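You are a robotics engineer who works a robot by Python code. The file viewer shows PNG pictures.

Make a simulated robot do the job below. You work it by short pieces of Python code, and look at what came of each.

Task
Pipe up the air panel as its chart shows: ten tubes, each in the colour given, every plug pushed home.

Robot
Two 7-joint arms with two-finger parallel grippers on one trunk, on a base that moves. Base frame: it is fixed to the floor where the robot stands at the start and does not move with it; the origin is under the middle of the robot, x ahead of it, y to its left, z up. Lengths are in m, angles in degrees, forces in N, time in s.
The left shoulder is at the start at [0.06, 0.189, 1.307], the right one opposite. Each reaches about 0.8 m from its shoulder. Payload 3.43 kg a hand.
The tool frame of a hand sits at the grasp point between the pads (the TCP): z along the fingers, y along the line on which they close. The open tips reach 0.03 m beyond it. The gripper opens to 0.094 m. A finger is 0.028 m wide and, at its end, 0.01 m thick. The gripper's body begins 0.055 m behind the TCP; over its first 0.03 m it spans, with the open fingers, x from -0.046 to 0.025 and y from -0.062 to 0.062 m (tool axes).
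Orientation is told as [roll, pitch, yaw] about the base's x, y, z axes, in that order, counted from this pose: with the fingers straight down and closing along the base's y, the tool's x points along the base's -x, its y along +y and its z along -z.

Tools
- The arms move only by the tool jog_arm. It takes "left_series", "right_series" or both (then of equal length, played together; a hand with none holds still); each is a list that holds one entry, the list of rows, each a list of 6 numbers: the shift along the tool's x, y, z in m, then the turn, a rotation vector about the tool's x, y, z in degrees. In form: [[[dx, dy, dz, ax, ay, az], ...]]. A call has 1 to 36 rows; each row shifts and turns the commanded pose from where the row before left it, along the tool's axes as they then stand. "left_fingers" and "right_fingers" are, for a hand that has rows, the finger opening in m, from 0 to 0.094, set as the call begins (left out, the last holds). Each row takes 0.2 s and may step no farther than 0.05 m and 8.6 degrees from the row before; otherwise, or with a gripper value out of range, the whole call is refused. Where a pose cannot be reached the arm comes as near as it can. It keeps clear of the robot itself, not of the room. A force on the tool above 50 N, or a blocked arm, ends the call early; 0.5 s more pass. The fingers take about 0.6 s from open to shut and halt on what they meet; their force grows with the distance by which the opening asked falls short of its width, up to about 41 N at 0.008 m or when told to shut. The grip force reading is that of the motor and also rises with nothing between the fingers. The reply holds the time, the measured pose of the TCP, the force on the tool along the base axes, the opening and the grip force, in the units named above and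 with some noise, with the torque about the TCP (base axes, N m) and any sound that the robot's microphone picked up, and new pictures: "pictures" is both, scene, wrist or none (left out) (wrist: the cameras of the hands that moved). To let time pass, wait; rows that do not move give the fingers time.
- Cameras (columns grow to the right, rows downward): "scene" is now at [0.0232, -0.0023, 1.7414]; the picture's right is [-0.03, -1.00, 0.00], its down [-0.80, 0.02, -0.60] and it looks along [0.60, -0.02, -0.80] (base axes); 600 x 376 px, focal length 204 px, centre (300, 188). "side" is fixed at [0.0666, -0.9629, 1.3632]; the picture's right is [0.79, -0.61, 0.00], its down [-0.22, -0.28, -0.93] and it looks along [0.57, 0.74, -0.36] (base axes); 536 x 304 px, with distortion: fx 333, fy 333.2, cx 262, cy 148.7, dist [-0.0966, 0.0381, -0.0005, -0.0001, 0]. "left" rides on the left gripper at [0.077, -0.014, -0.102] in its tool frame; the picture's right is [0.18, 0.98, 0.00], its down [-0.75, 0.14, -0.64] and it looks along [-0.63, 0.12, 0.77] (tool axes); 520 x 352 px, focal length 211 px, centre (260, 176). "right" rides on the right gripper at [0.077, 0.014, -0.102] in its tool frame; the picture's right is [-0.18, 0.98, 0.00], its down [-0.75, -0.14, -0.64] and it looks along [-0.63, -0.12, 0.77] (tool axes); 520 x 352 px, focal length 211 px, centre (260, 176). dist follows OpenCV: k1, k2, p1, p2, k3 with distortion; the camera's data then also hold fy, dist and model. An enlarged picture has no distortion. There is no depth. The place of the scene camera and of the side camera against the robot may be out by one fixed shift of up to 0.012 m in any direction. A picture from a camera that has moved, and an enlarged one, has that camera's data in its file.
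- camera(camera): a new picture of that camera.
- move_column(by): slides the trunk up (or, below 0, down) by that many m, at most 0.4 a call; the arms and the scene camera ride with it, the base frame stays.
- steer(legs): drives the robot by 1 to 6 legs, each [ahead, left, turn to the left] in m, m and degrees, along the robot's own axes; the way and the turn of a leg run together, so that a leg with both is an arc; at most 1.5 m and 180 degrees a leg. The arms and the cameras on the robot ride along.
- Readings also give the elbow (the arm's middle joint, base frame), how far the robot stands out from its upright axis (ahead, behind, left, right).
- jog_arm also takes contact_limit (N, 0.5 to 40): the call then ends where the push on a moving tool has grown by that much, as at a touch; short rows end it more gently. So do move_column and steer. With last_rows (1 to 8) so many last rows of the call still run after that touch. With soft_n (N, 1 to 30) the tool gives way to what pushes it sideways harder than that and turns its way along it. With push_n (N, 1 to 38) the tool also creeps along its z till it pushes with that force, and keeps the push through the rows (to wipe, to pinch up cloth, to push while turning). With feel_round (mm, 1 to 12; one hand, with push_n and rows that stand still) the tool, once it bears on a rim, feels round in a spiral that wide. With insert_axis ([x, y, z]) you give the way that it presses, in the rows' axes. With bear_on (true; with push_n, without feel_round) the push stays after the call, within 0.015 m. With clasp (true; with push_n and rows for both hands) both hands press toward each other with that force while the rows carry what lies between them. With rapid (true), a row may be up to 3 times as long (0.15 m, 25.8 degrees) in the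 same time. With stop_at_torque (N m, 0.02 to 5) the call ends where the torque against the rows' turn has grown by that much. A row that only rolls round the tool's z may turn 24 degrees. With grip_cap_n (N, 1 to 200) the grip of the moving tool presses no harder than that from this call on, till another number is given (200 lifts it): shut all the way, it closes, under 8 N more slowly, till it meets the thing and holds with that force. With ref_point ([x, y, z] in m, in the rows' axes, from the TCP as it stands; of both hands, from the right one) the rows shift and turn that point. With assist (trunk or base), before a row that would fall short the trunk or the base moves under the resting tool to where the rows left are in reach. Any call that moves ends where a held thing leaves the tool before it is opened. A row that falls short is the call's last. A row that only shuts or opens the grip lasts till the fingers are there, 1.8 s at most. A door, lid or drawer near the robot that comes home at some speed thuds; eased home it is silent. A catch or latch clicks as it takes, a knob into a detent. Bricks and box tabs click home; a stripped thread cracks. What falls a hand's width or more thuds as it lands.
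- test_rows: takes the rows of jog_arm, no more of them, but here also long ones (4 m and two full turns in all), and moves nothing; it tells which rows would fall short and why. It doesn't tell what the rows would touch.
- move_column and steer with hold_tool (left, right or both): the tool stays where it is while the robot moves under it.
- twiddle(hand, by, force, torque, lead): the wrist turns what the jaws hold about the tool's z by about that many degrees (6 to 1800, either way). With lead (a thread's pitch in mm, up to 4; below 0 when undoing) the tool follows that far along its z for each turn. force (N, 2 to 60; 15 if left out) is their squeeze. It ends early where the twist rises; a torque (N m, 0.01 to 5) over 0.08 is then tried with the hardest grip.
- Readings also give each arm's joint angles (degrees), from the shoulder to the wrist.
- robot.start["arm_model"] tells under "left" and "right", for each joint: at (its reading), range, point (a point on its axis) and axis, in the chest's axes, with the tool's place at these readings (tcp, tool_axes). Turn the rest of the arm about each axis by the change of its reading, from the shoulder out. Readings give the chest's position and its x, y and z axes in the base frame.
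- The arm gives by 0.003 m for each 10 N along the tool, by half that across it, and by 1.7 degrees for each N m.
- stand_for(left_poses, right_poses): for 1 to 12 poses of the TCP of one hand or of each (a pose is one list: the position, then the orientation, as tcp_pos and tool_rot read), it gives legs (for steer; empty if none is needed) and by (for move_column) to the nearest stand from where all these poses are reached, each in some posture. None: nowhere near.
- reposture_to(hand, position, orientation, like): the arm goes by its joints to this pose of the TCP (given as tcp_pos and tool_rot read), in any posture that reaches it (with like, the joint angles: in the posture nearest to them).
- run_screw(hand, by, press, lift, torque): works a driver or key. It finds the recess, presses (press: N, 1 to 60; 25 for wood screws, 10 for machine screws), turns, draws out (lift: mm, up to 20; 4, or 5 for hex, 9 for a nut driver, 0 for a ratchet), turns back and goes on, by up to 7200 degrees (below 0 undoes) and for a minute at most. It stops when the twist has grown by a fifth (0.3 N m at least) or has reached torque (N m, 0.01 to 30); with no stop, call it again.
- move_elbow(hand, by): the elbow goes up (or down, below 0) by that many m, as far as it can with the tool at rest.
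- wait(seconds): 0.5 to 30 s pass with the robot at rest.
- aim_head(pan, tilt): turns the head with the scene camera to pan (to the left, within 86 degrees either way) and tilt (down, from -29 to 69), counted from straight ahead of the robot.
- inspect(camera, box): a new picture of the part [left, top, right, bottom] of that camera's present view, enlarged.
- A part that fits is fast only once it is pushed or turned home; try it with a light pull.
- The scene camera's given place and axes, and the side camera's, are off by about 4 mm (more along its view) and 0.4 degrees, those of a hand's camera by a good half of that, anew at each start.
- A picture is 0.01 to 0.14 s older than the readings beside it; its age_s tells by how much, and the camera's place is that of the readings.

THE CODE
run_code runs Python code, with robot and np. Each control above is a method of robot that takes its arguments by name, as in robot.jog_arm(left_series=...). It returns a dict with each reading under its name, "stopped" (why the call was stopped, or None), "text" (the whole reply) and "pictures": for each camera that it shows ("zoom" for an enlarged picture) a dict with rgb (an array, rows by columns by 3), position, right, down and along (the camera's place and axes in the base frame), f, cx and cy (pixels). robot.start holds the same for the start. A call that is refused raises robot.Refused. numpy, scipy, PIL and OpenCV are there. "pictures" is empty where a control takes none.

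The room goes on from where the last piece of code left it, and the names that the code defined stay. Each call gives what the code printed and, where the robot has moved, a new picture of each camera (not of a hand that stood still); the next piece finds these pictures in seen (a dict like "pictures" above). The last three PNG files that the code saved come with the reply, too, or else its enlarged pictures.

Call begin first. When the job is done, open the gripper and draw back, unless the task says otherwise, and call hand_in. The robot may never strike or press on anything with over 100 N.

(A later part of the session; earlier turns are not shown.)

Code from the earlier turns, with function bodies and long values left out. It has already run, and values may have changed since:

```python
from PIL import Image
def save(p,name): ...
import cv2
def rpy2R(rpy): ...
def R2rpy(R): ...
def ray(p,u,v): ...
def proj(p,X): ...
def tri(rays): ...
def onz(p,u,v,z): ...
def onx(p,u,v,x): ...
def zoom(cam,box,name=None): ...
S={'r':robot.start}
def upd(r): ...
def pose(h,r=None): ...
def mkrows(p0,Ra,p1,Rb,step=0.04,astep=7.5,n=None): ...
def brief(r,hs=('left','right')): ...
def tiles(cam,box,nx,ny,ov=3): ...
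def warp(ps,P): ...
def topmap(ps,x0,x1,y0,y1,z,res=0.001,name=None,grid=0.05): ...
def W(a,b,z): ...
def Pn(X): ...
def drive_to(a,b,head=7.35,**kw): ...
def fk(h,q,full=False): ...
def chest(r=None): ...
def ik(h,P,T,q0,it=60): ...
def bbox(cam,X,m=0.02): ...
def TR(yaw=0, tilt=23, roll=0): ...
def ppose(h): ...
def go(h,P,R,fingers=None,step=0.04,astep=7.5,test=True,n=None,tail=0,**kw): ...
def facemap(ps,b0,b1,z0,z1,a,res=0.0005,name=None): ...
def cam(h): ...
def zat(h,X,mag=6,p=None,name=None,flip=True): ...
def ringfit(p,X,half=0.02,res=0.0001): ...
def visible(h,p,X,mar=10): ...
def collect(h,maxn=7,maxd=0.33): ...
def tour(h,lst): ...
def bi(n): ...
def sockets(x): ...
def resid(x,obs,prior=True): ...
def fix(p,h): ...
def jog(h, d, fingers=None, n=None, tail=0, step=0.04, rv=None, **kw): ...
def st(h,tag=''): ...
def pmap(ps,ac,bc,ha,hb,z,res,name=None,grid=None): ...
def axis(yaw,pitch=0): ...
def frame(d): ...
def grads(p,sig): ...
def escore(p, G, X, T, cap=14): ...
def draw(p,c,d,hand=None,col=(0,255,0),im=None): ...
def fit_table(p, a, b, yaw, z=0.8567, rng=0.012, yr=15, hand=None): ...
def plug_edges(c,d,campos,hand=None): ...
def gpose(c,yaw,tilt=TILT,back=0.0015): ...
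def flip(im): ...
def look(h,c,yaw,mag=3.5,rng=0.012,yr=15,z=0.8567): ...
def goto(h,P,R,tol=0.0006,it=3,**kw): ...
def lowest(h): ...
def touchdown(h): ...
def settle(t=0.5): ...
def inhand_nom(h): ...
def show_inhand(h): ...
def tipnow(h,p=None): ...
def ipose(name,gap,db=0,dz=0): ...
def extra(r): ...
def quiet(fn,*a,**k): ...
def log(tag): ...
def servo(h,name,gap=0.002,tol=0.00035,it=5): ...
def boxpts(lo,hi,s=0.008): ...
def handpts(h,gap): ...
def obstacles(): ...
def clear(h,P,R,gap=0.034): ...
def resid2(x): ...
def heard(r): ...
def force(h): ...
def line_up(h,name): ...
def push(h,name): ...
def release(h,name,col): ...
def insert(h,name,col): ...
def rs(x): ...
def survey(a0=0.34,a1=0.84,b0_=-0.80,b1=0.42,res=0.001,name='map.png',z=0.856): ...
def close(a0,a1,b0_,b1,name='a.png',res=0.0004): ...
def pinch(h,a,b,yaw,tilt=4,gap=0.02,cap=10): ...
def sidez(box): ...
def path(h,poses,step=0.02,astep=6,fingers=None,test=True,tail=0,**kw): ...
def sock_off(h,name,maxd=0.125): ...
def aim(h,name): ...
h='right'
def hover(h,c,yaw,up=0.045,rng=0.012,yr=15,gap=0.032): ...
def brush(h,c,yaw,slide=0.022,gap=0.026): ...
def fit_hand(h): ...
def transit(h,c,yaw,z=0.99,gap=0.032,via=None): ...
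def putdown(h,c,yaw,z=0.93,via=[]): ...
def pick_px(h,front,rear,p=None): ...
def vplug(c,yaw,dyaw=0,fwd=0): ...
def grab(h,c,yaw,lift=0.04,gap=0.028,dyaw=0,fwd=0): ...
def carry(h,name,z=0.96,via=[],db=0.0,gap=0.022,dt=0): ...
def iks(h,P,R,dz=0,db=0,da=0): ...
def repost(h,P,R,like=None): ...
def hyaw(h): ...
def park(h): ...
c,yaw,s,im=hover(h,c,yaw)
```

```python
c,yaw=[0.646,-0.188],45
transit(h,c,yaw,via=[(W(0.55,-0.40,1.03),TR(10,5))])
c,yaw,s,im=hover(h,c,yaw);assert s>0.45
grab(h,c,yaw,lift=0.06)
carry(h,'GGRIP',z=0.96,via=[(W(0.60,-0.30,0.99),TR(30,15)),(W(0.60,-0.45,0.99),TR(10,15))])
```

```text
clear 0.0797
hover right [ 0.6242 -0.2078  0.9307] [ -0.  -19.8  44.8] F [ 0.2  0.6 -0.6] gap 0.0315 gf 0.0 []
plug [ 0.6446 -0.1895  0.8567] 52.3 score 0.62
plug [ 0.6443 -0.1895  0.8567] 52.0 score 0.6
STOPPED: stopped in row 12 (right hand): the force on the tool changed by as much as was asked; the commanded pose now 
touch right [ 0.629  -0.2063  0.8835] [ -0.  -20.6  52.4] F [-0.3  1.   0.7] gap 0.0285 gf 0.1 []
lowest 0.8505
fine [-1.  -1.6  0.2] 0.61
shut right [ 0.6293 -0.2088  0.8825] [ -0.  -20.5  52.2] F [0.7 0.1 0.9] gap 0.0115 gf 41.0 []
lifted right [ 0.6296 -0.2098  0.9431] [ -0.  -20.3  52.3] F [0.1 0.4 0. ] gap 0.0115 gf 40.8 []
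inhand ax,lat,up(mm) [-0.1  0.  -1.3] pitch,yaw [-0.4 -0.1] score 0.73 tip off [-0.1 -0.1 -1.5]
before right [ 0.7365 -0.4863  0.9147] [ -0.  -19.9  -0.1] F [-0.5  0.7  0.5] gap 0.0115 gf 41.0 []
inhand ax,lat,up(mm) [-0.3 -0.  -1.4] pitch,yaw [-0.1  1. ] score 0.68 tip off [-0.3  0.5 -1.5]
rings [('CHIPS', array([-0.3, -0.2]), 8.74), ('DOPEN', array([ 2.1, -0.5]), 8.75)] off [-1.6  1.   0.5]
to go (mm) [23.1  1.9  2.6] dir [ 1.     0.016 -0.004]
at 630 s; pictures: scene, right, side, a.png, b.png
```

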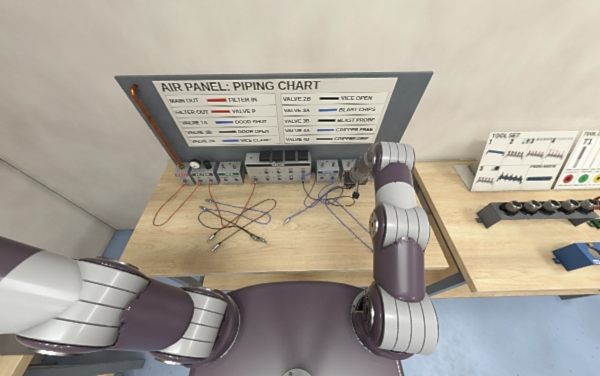

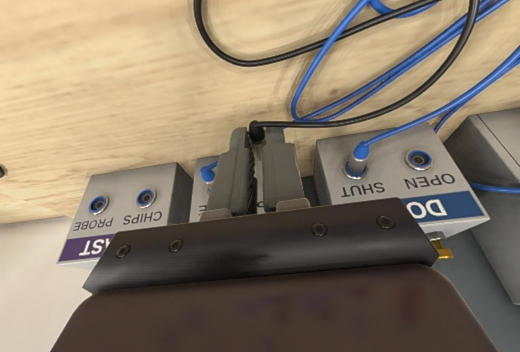

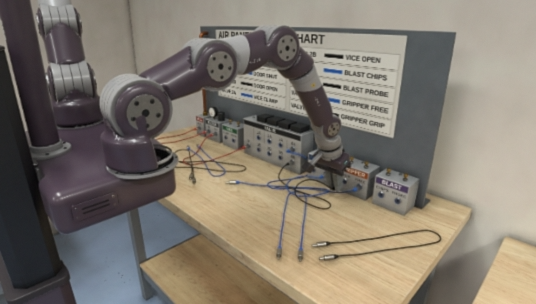

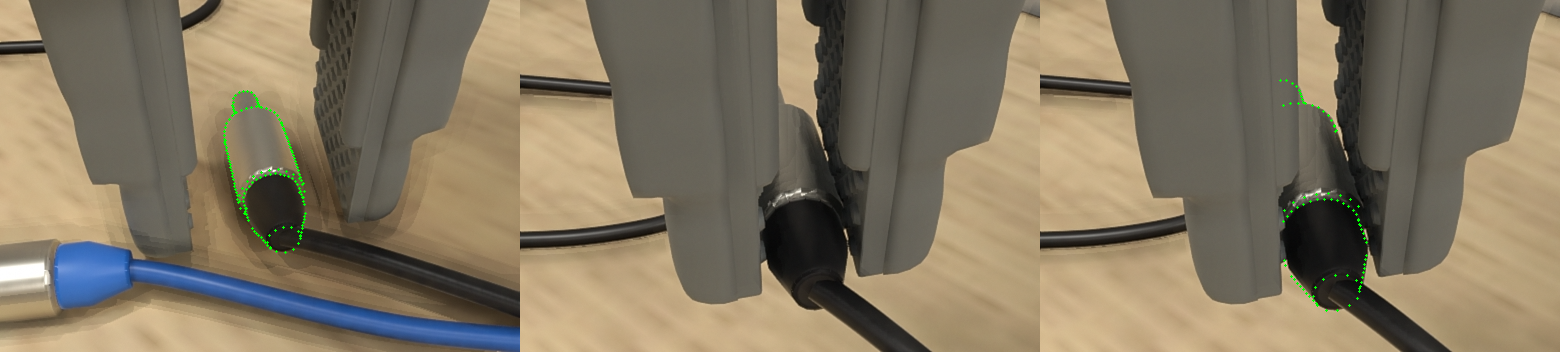

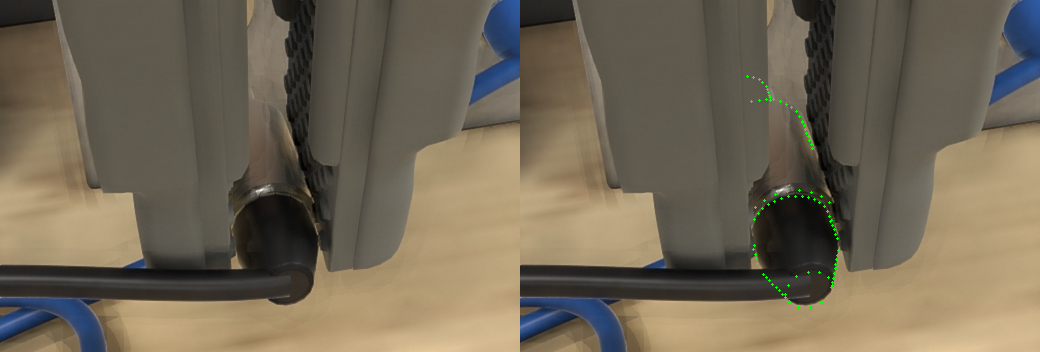

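```python
insert(h,'GGRIP','black')
park(h);settle()
im=survey(0.36,0.82,-0.82,0.30,0.0009,'a.png')
```

```text
aim [23.1  1.9  2.6] 2
aim [ 4.2 -0.4  0.5] 2
aim [ 2.8 -1.5  0.4] 2
aim [ 0.9 -0.6  1.2] 2
1.5:(-0,-0,-0) 2.1:(0,1,-1) 4.9:(-0,-0,1) 7.0:(-4,-2,1) 7.4:(-3,-3,1) 8.7:(-5,-4,1) 10.7:(-5,-3,1) 12.3:(-7,-3,1) 13.1:(-9,-2,1) 13.4:(-11,-3,1) 16.1:(-10,-3,2)['heard: snap'] 17.7:(-12,-3,2) 17.8:(-16,-3,2) 18.0:(-20,-3,2)
snap True depth [-16.3  -0.5   1.3] 2
pull -13.5 -9.8 -3.8 -2.3 -0.1 1.3 6.9 depth [-16.4  -0.6   1.1] 2
[]
[]
off right [ 0.7552 -0.4825  0.9674] [  0.2 -20.   -0. ] F [ 0.2 -0.5 -0.4] gap 0.0284 gf 0.0 []
at 657 s; pictures: scene, right, side, c.png, a.png
```

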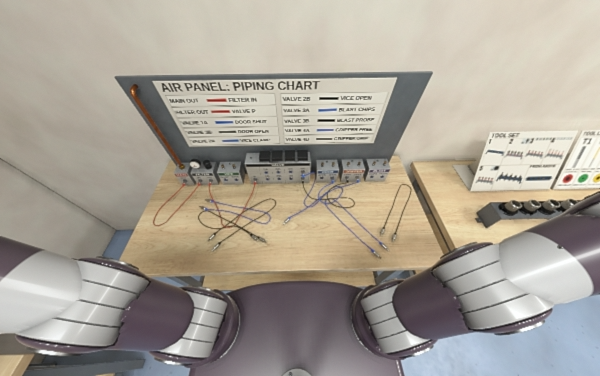

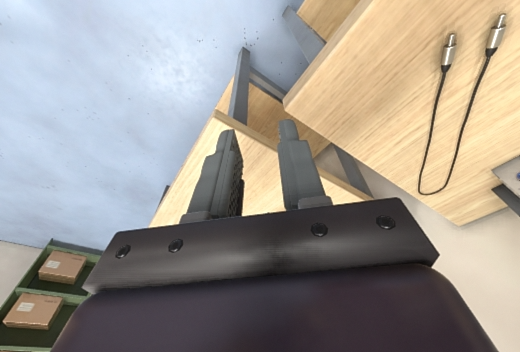

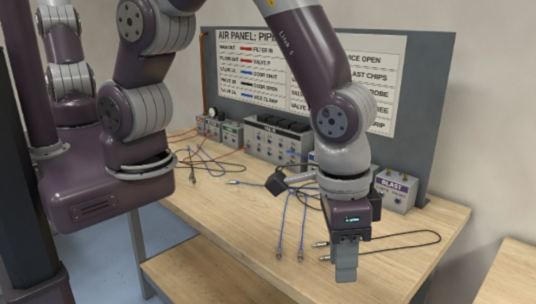

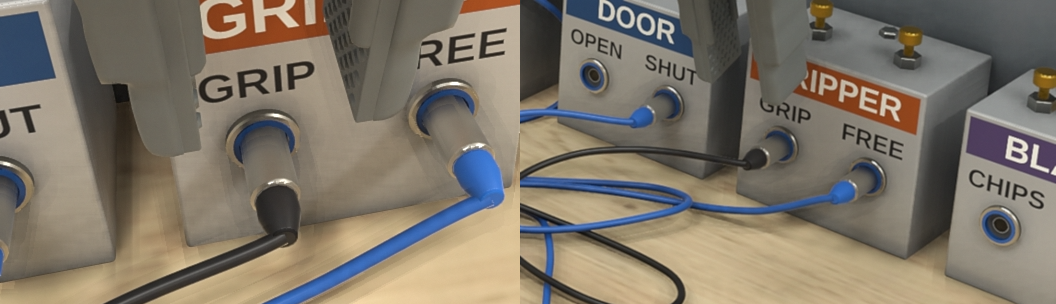

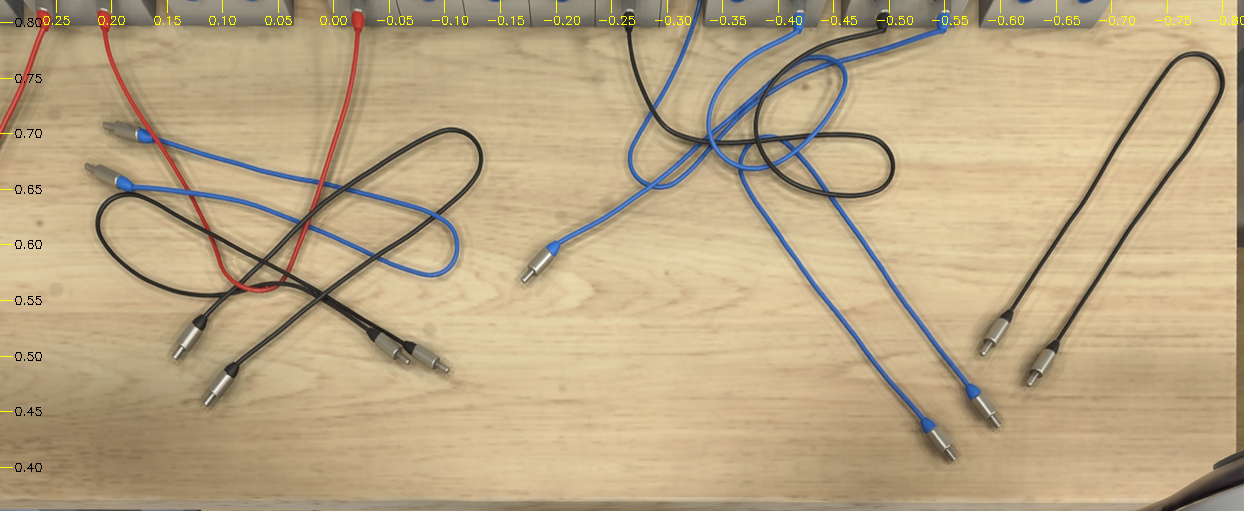

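```python
h='left'
for o in iks(h,W(0.703,-0.105,0.882),TR(-90,4)):print(round(o[0]),o[1].round(0))
for o in iks(h,W(0.703,-0.105,0.882),TR(90,4)):print('+',round(o[0]),o[1].round(0))
path(h,[(W(0.52,0.12,1.05),TR(0,5)),(W(0.68,-0.10,0.96),TR(-90,4))],step=0.04,astep=8,fingers=0.022)
pinch(h,0.7025,-0.105,-90,gap=0.022)
jog(h,[0,0,0.07],step=0.012);settle();st(h)
ims=[sidez([150,110,280,200])]
r=upd(robot.move_column(by=0.09));settle();ims.append(sidez([150,110,280,200]))
r=upd(robot.move_column(by=0.08));settle();ims.append(sidez([150,110,280,200]));st(h)
Image.fromarray(np.hstack(ims)).save('a.png')
```

```text
11 [ -6.  70.  18.  48.   6.  44. -88.]
+ 9 [ -9.  70.  18.  46.  -5.  46. 103.]
clear 0.03699999999999981
STOPPED: stopped in row 12 (left hand): the force on the tool changed by as much as was asked; the commanded pose now l
touch left [ 0.7019 -0.1034  0.8808] [  0.   -3.9 -90.1] F [ 0.3 -0.3 -0.9] gap 0.0226 gf 0.0 []
pinched left [ 0.702  -0.1043  0.882 ] [ -0.3  -4.1 -89.7] F [ 0.1 -0.1  0.2] gap 0.0036 gf 15.6 []
 left [ 0.703  -0.1048  0.9518] [ -0.3  -4.1 -89.7] F [-0.2 -0.8  0.8] gap 0.0036 gf 15.0 []
 left [ 0.7032 -0.1039  1.122 ] [ -0.3  -4.1 -89.7] F [ 0.7  0.5 -0.1] gap 0.0036 gf 15.3 []
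at 676 s; pictures: scene, right, left, side, a.png
```

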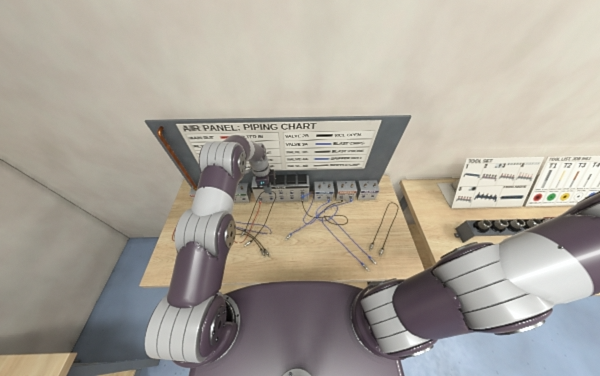

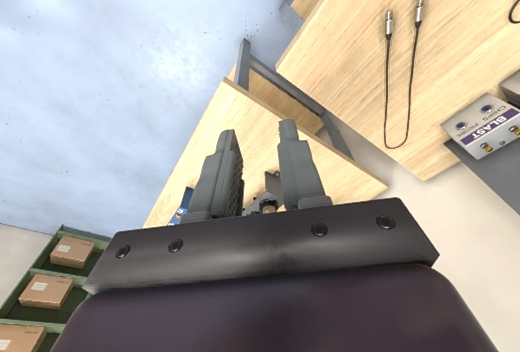

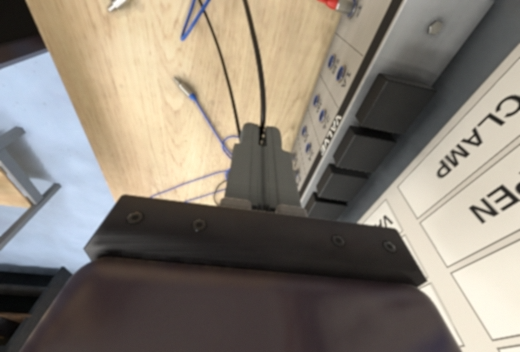

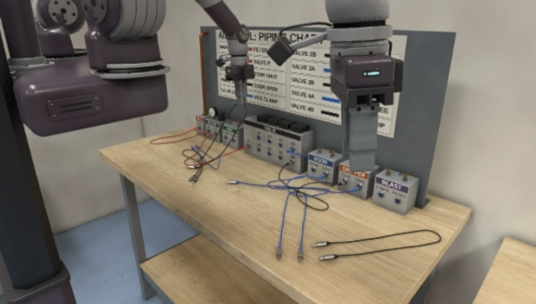

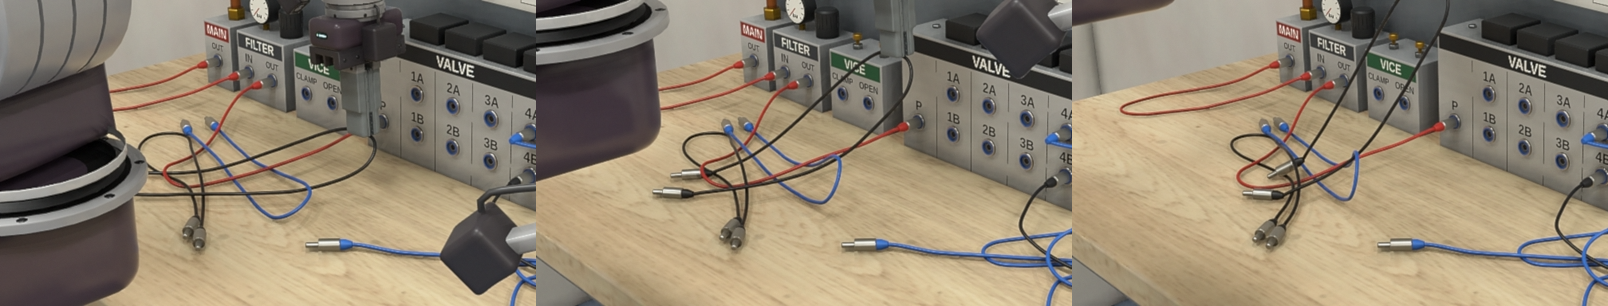

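```python
ims=[]
for P_,R_ in[(W(0.69,-0.10,1.18),TR(-70,8)),(W(0.67,-0.09,1.24),TR(-55,16)),(W(0.65,-0.09,1.29),TR(-45,24))]:
    go(h,P_,R_,step=0.01);settle();st(h);ims.append(sidez([160,110,280,200]))
Image.fromarray(np.hstack(ims)).save('a.png')
```

```text
left [ 0.6892 -0.0997  1.1794] [  0.2  -8.2 -70.2] F [ 0.4 -0.1 -0.7] gap 0.0036 gf 16.2 []
 left [ 0.6692 -0.0902  1.2406] [  0.3 -16.1 -54.8] F [ 0.4  1.  -0.4] gap 0.0036 gf 15.1 []
 left [ 0.6514 -0.0912  1.2888] [ -0.1 -23.6 -45.1] F [ 0.3 -0.6 -0.2] gap 0.0036 gf 14.9 []
at 683 s; pictures: scene, left, side, a.png
```

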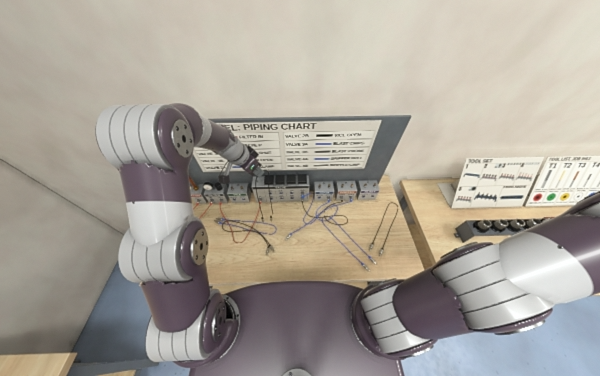

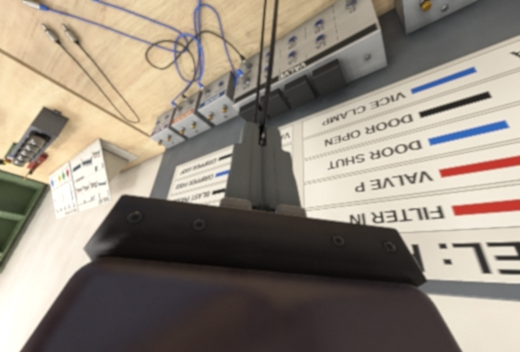

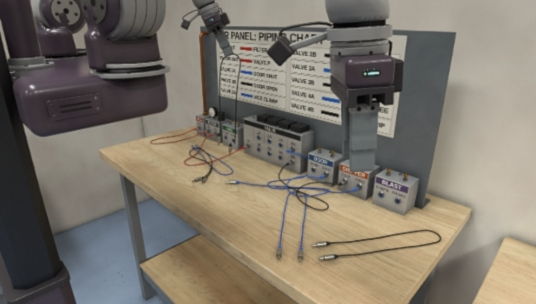

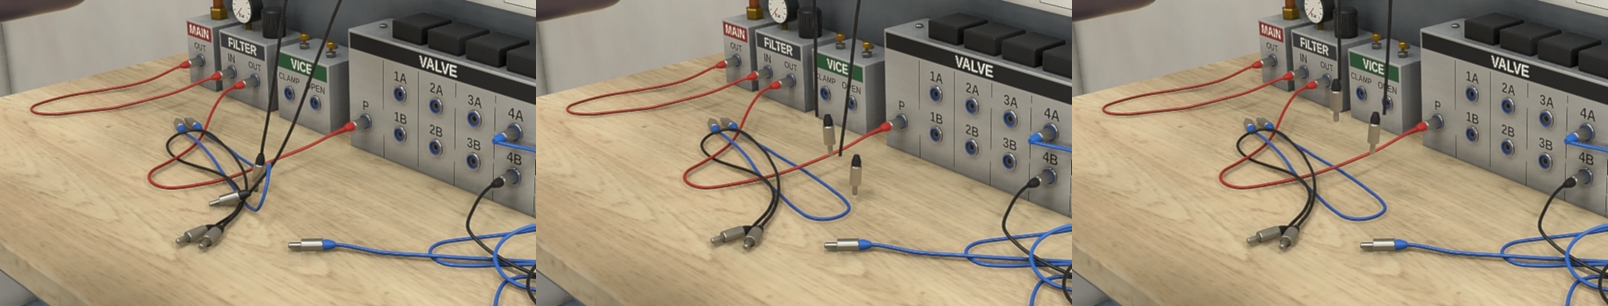

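```python
R=TR(-10,10)
go(h,W(0.465,-0.37,1.27),R,step=0.012,astep=3);st(h);settle(8)
ims=[sidez([170,100,300,230])]
path(h,[(W(0.465,-0.37,1.225),R)],step=0.006);settle(1);ims.append(sidez([170,130,300,240]))
Image.fromarray(np.hstack(ims)).save('a.png')
```

```text
left [ 0.4638 -0.3706  1.2717] [ -0.1 -10.1 -10.1] F [-0.7  0.2  0.4] gap 0.0036 gf 15.1 []
at 705 s; pictures: scene, left, side, a.png
```

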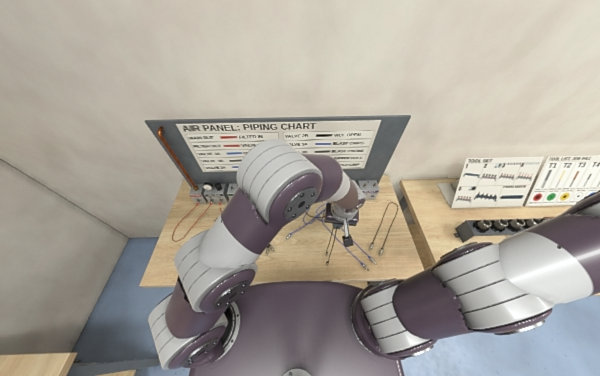

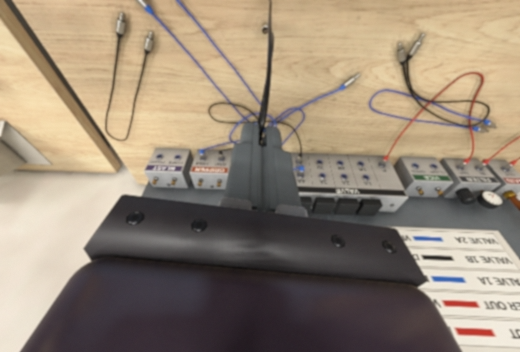

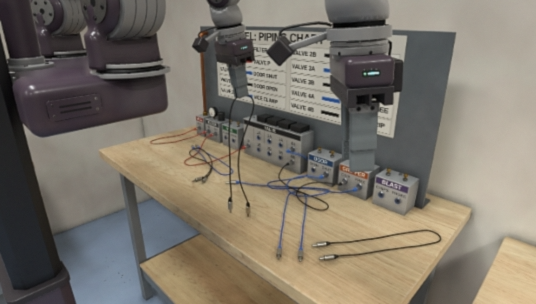

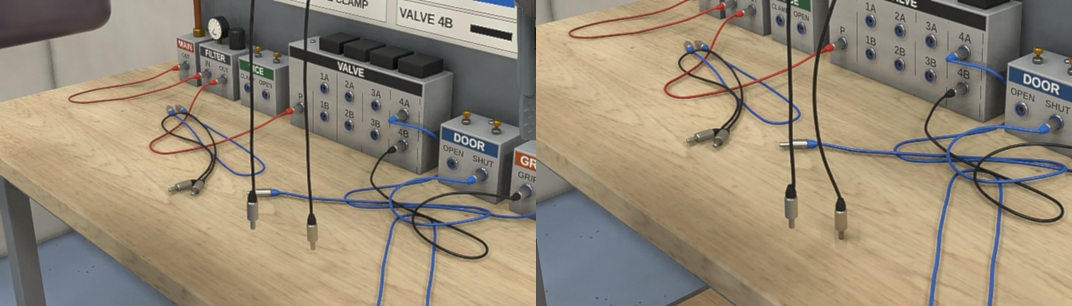

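```python
pts=[(W(0.46,-0.34,1.215),R)]+[(W(0.46-0.02*t/1.45,-0.385+0.325*np.sin(t),0.885+0.325*np.cos(t)),R) for t in np.radians([18,30,45,60,75,86])]
path(h,pts,step=0.015);settle();st(h)
path(h,[(W(0.44,-0.062,0.887),R)],step=0.008)
jog(h,[0,0,0],fingers=0.03,tail=3,grip_cap_n=200);jog(h,[0,0,0.14],step=0.03)
park(h);r=upd(robot.move_column(by=-0.12));settle();print(r['chest position'])
im=survey(0.36,0.82,-0.66,0.30,0.0008,'a.png')
```

```text
Traceback (most recent call last):
  File "code82", line 3, in <module>
    path(h,pts,step=0.015);settle();st(h)
    ~~~~^^^^^^^^^^^^^^^^^^
  File "code44", line 12, in path
    if 'every row is in reach' not in t: raise RuntimeError(t)
                                         ^^^^^^^^^^^^^^^^^^^^^
RuntimeError: left hand would fall short: row 25, 30 (row 25: joint 3 at its end (1 is at the shoulder); short by 0.011 m and 0.0 degrees; another posture of the arm reaches the last pose; with assist the robot looks for a place from which the rows are in reach)
at 708 s; pictures: scene, side
```

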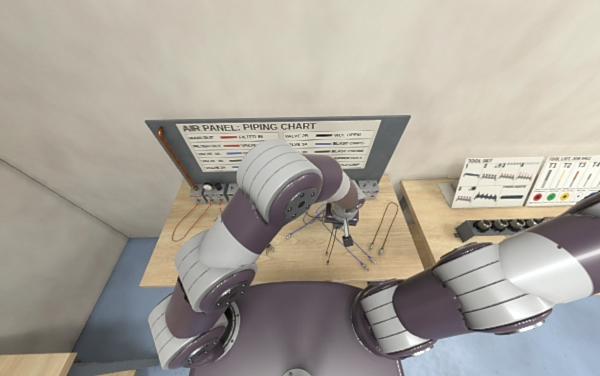

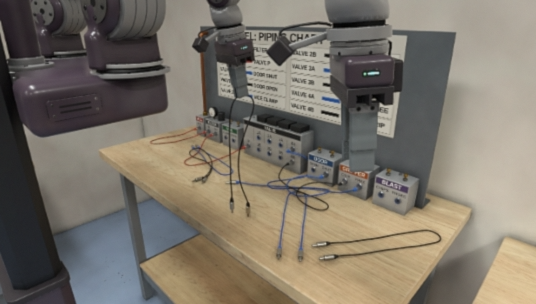

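```python
path(h,pts[:4],step=0.015)
r=upd(robot.move_column(by=-0.13,hold_tool='left'));st(h);print(r['stopped'],r['chest position'],r['left_joint angles'])
path(h,pts[4:],step=0.015);settle();st(h)
path(h,[(W(0.44,-0.062,0.887),R)],step=0.008)
jog(h,[0,0,0],fingers=0.03,tail=3,grip_cap_n=200);jog(h,[0,0,0.14],step=0.03)
park(h);settle();brief(S['r'])
im=survey(0.36,0.82,-0.66,0.30,0.0008,'a.png')
```

```text
left [ 0.45   -0.1543  1.1175] [  0.4 -10.   -9.8] F [-0.5 -0.3 -0.2] gap 0.0036 gf 15.4 []
None [0.1527, -0.2071, 1.3402] [-26.1, 10.3, 37.0, 121.3, -59.3, 3.6, 75.3]
 left [ 0.4396 -0.0603  0.9083] [ -0.2 -10.   -9.8] F [ 0.8 -0.3  0.2] gap 0.0036 gf 15.6 []
Traceback (most recent call last):
  File "code83", line 7, in <module>
    park(h);settle();brief(S['r'])
    ~~~~^^^
  File "code73", line 10, in park
    path(h,pts,step=0.045,astep=8)
    ~~~~^^^^^^^^^^^^^^^^^^^^^^^^^^
  File "code44", line 12, in path
    if 'every row is in reach' not in t: raise RuntimeError(t)
                                         ^^^^^^^^^^^^^^^^^^^^^
RuntimeError: left hand would fall short: row 10, 11 (row 10: joint 5 at its end (1 is at the shoulder); short by 0.047 m and 6.0 degrees; another posture of the arm reaches the last pose; with assist the robot looks for a place from which the rows are in reach)
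at 724 s; pictures: scene, right, left, side
```

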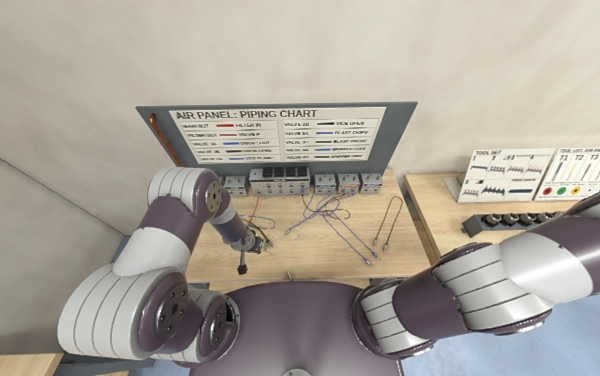

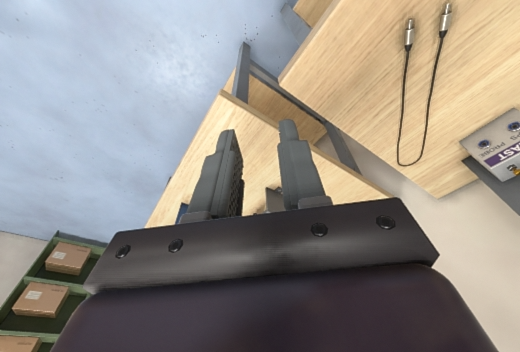

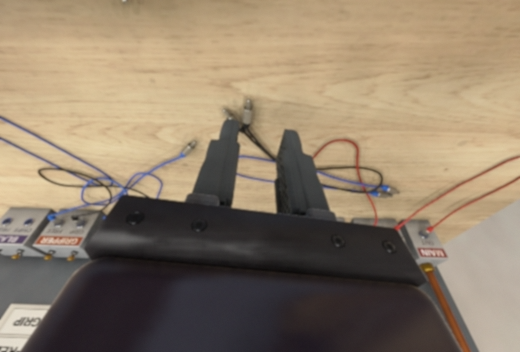

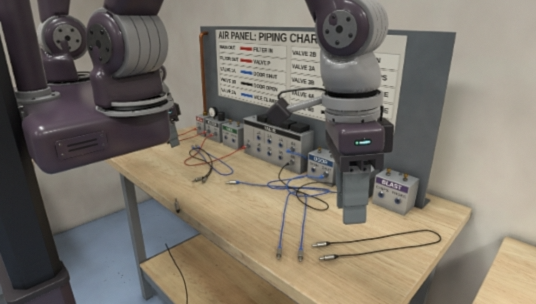

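```python
print(S['r']['text'])
z=zoom('side',[120,180,260,303],'a.png')
z=zoom('scene',[240,240,340,300],'b.png')
z=zoom('left',[60,0,260,120],'c.png')
```

```text
clock: 724.0
left_tcp_pos: [0.4446, -0.0065, 1.0275]
left_tool_rot: [0.1, -9.8, -2.8]
left_wrist_force: [-0.2, -0.7, -0.2]
left_moment: [0.0, 0.01, -0.01]
left_finger_gap: 0.0293
left_grip_force: 0.1
left_joint angles: [-5.6, 1.9, 75.2, 99.1, -5.8, -6.1, 1.4]
left_elbow: [0.3559, -0.006, 1.4964]
right_tcp_pos: [0.3914, -0.7369, 1.1555]
right_tool_rot: [0.0, -5.0, -37.9]
right_wrist_force: [0.2, -0.2, -0.7]
right_moment: [0.0, -0.01, -0.01]
right_finger_gap: 0.0284
right_grip_force: 0.0
right_joint angles: [74.9, 27.0, 13.4, 109.2, 5.9, 26.2, -34.9]
right_elbow: [0.3115, -0.5693, 1.5773]
left joints allow a turn about the tool's z of: [330.0, -170.0]
trunk travel left (down, up): [-0.912, 0.078]
robot x, y, heading: [0.1544, -0.202, 7.5]
stands out: [0.352, 0.259, 0.262, 0.606]
chest position: [0.1539, -0.2063, 1.3373]
chest axes: [[0.9919, 0.1273, -0.0006], [-0.1273, 0.9919, 0.0011], [0.0007, -0.001, 1.0]]
head pan, tilt: [-1.5, 52.9]
at 727 s; pictures: a.png, b.png, c.png
```

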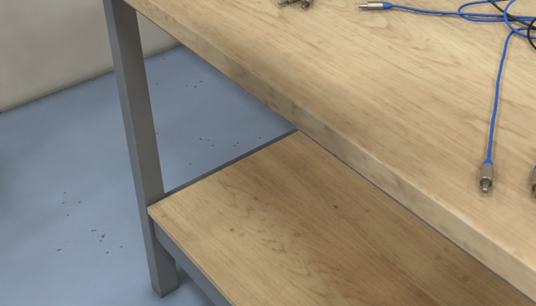

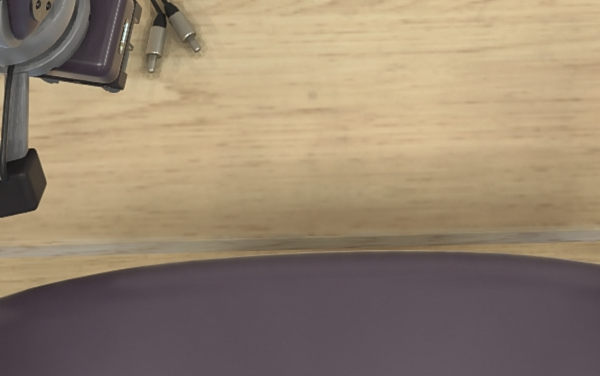

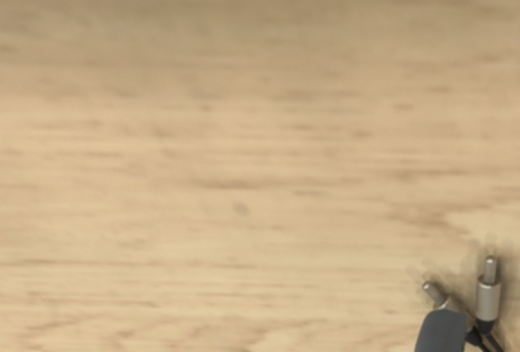

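```python
r=settle();print(heard(r))
r=upd(robot.move_column(by=-0.08))
def try_path(h,pts,**k):
    try: path(h,pts,**k);return True
    except RuntimeError as e: print(str(e)[:260]);return False
ok=try_path(h,[(W(0.47,0.05,1.04),TR(-10,-3)),(W(0.40,0.20,1.05),TR(-40,-3)),(W(0.31,0.24,1.05),TR(-90,-3))],step=0.04)
settle();brief(S['r'],[h])
p=cam(h);Image.fromarray(flip(cv2.resize(p['rgb'],None,fx=2,fy=2,interpolation=cv2.INTER_CUBIC))).save('a.png')
```

```text
[]
left hand would fall short: row 3 (row 3: the arm can't take that pose from this posture; short by 0.016 m and 1.0 degrees; another posture of the arm reaches the last pose; with assist the robot looks for a place from which the rows are in reach)
left [ 0.4457 -0.0066  0.9485] [ 0.1 -9.8 -2.8] F [0.1, 0.8, 1.1] gap 0.0293 gf 0.1 q [-5.7, 2.0, 75.9, 98.2, -5.9, -5.9, 1.5]
at 729 s; pictures: scene, right, left, side, a.png
```

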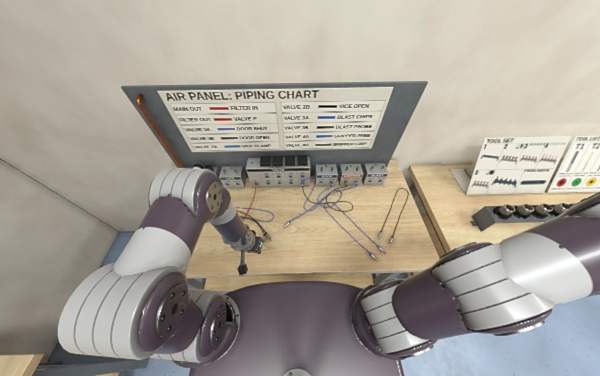

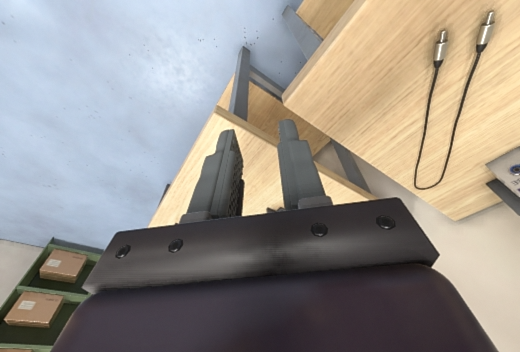

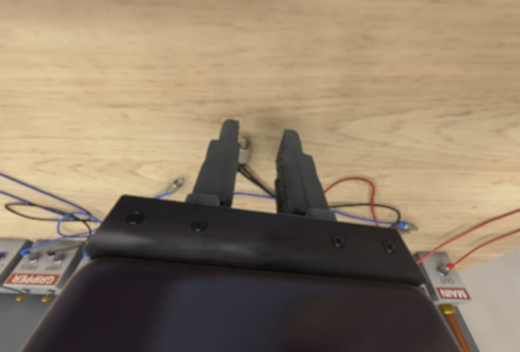

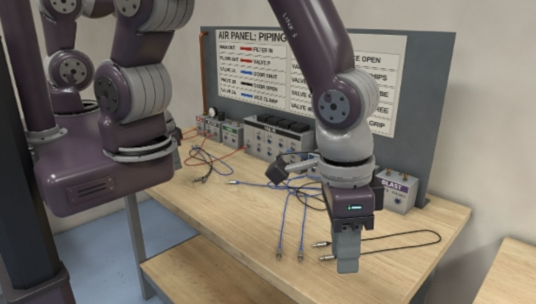

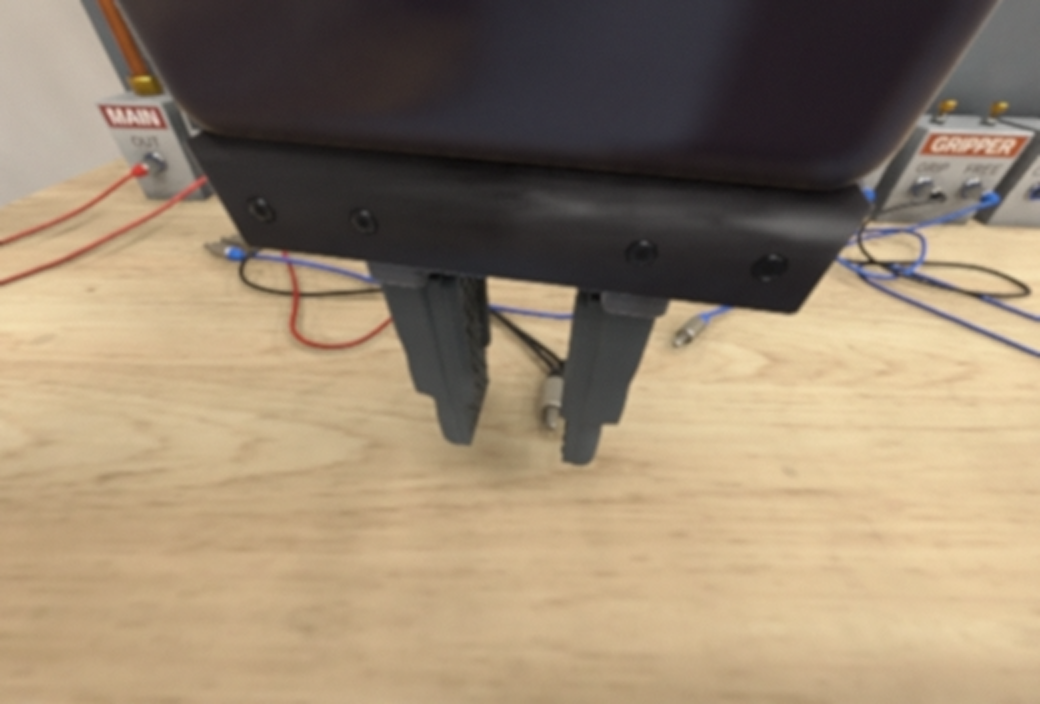

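```python
jog('left',[0,0,0.09])
h='right'
ok=try_path(h,[(W(0.30,-0.74,1.05),TR(10,3)),(W(0.28,-0.70,1.0),TR(70,0))],step=0.04,fingers=0.094)
settle();brief(S['r'])
p=cam(h);Image.fromarray(flip(cv2.resize(p['rgb'],None,fx=2,fy=2,interpolation=cv2.INTER_CUBIC))).save('a.png')
```

```text
left [ 0.4424 -0.0064  1.038 ] [ 0.1 -9.8 -2.8] F [-0.9, 0.2, -0.2] gap 0.0293 gf 0.0 q [-5.7, 3.3, 42.9, 125.9, -17.7, -2.0, 13.3]
right [ 0.3681 -0.6568  1.0004] [-0.1 -0.1 77.5] F [1.2, -0.6, -0.1] gap 0.0935 gf 0.1 q [71.6, 25.7, 29.2, 115.0, 0.8, 10.1, -142.6]
at 736 s; pictures: scene, right, left, side, a.png
```

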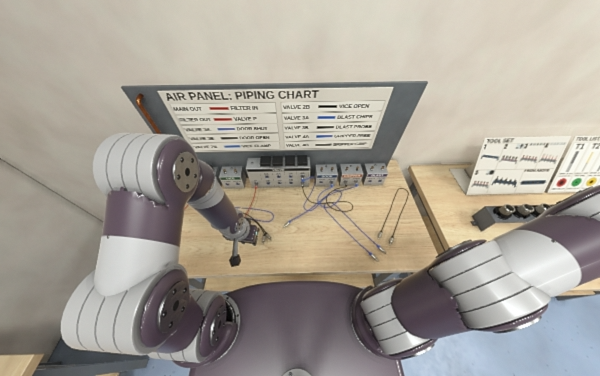

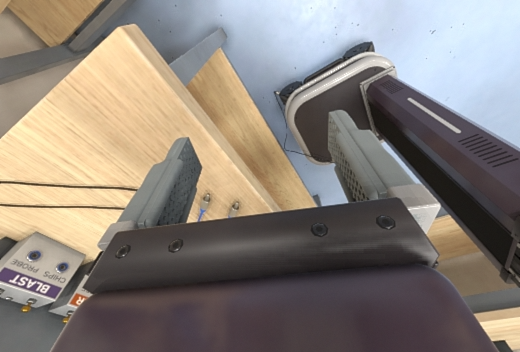

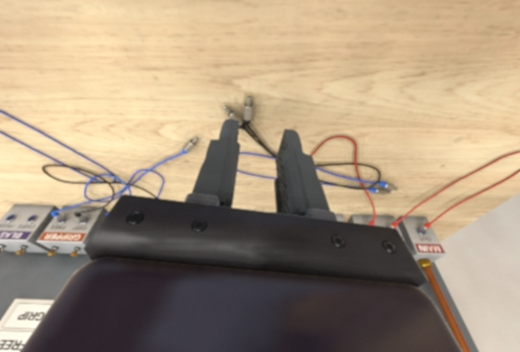

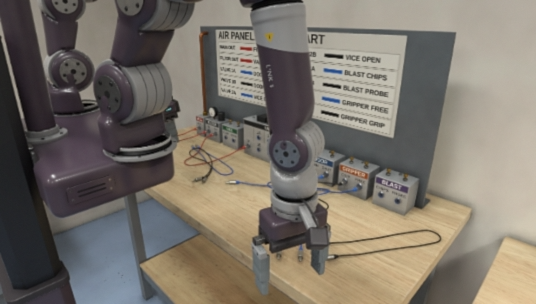

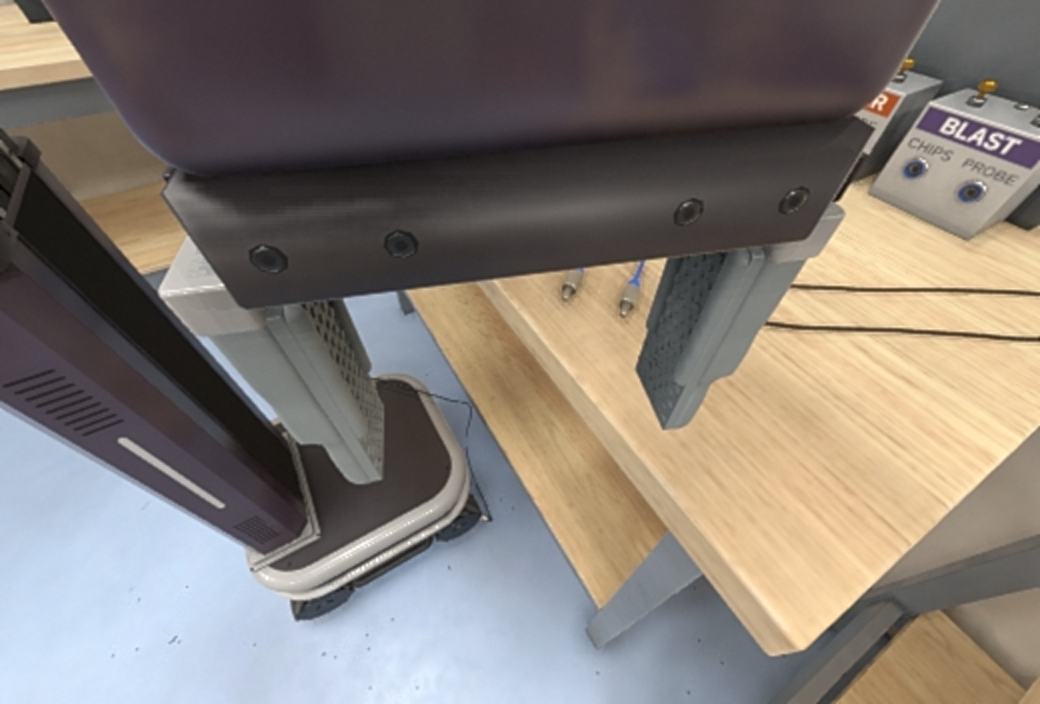

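```python
z=zoom(h,[255,70,365,175]);Image.fromarray(flip(cv2.resize(z['rgb'],None,fx=2,fy=2,interpolation=cv2.INTER_CUBIC))).save('a.png');Z1=fix(z,h)
ok=try_path(h,[(W(0.30,-0.66,0.92),TR(70,-8))],step=0.03);settle();st(h)
z=zat(h,W(0.33,-0.25,0.1),mag=3.5);Image.fromarray(flip(cv2.resize(z['rgb'],None,fx=2,fy=2,interpolation=cv2.INTER_CUBIC))).save('b.png');Z2=fix(z,h)
```

```text
right [ 0.3022 -0.6595  0.922 ] [ 0.   7.9 69.9] F [ 0.7 -0.2  0.6] gap 0.0935 gf 0.1 []
at 738 s; pictures: scene, right, side, a.png, b.png
```

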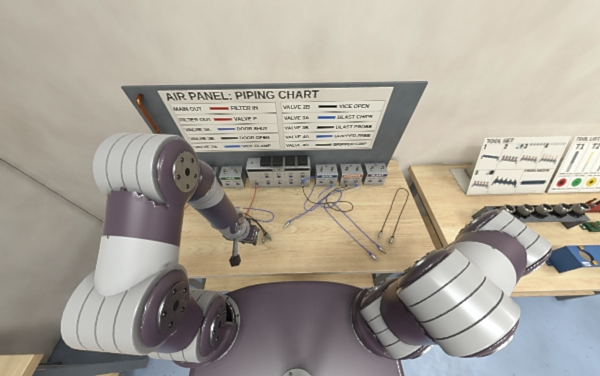

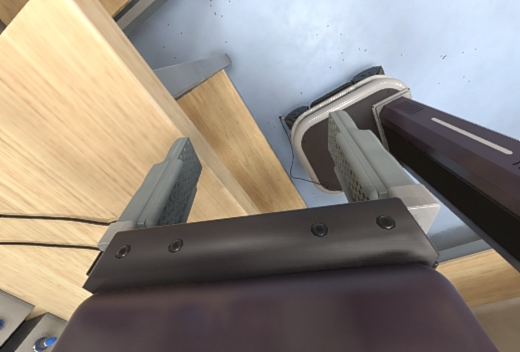

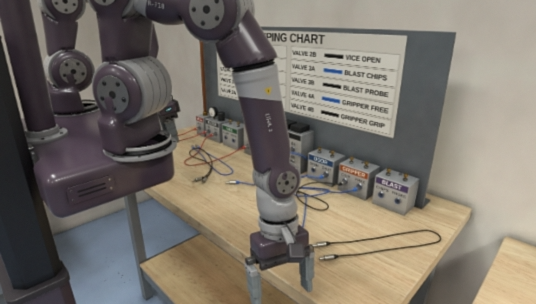

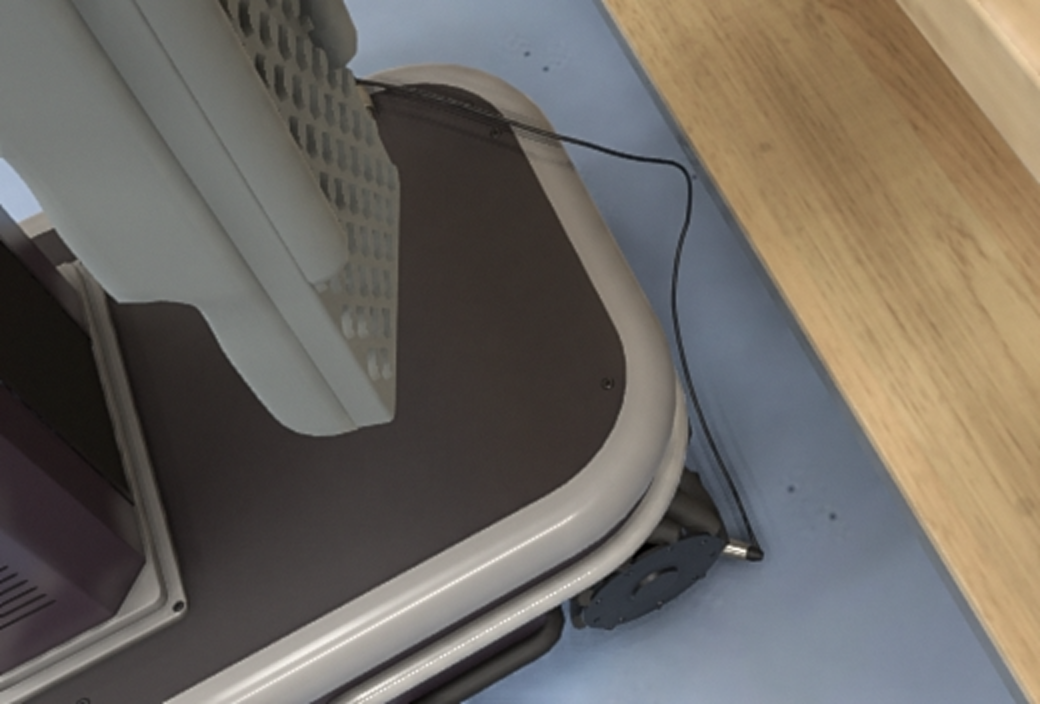

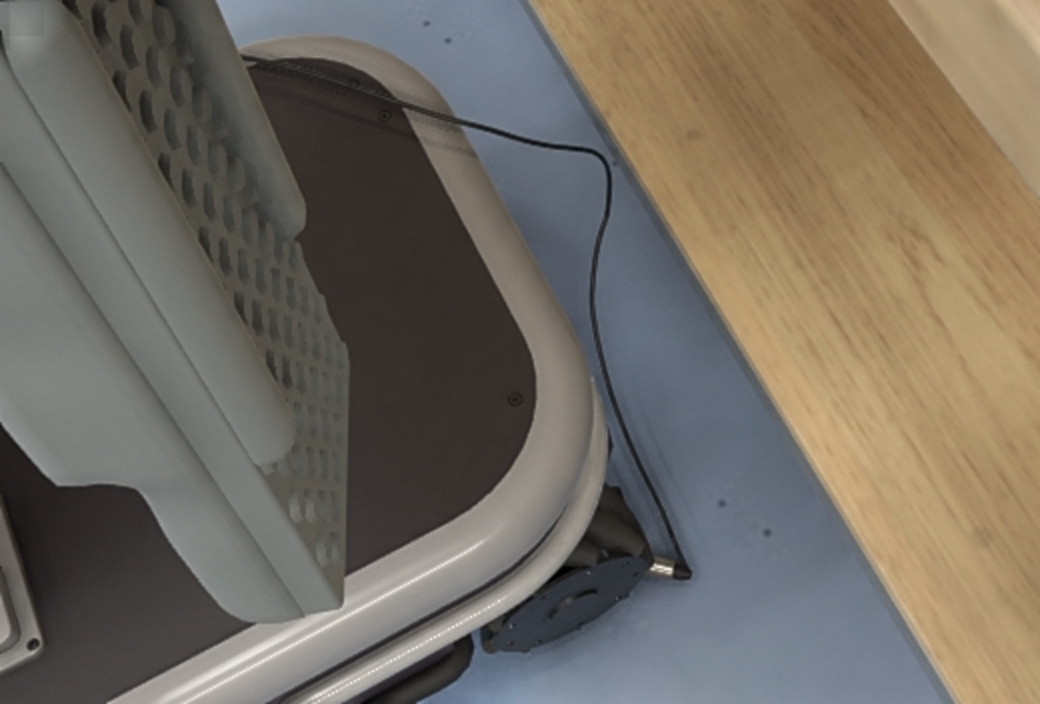

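```python
def big(z,name,k=2): Image.fromarray(flip(cv2.resize(z['rgb'],None,fx=k,fy=k,interpolation=cv2.INTER_CUBIC))).save(name)
ok=try_path(h,[(W(0.29,-0.66,0.92),TR(45,-5))],step=0.03);settle();st(h)
z=zat(h,W(0.25,-0.2,0.2),mag=3.5);big(z,'a.png');Z3=fix(z,h)
ok=try_path(h,[(W(0.28,-0.72,1.0),TR(0,0)),(W(0.22,-0.75,1.0),TR(-80,5)),(W(0.15,-0.75,1.0),TR(-165,12))],step=0.04);settle();brief(S['r'],[h])
big(cam(h),'b.png')
```

```text
right [ 0.2892 -0.6603  0.9161] [ 0.1  5.2 45.2] F [ 0.1 -0.2 -0.1] gap 0.0935 gf 0.0 []
right [ 0.2425 -0.7245  1.0011] [   0.2  -12.1 -157.9] F [0.6, 0.5, 0.5] gap 0.0935 gf 0.0 q [89.1, 2.9, 72.4, 77.4, -26.8, 26.7, 100.1]
at 749 s; pictures: scene, right, side, a.png, b.png
```

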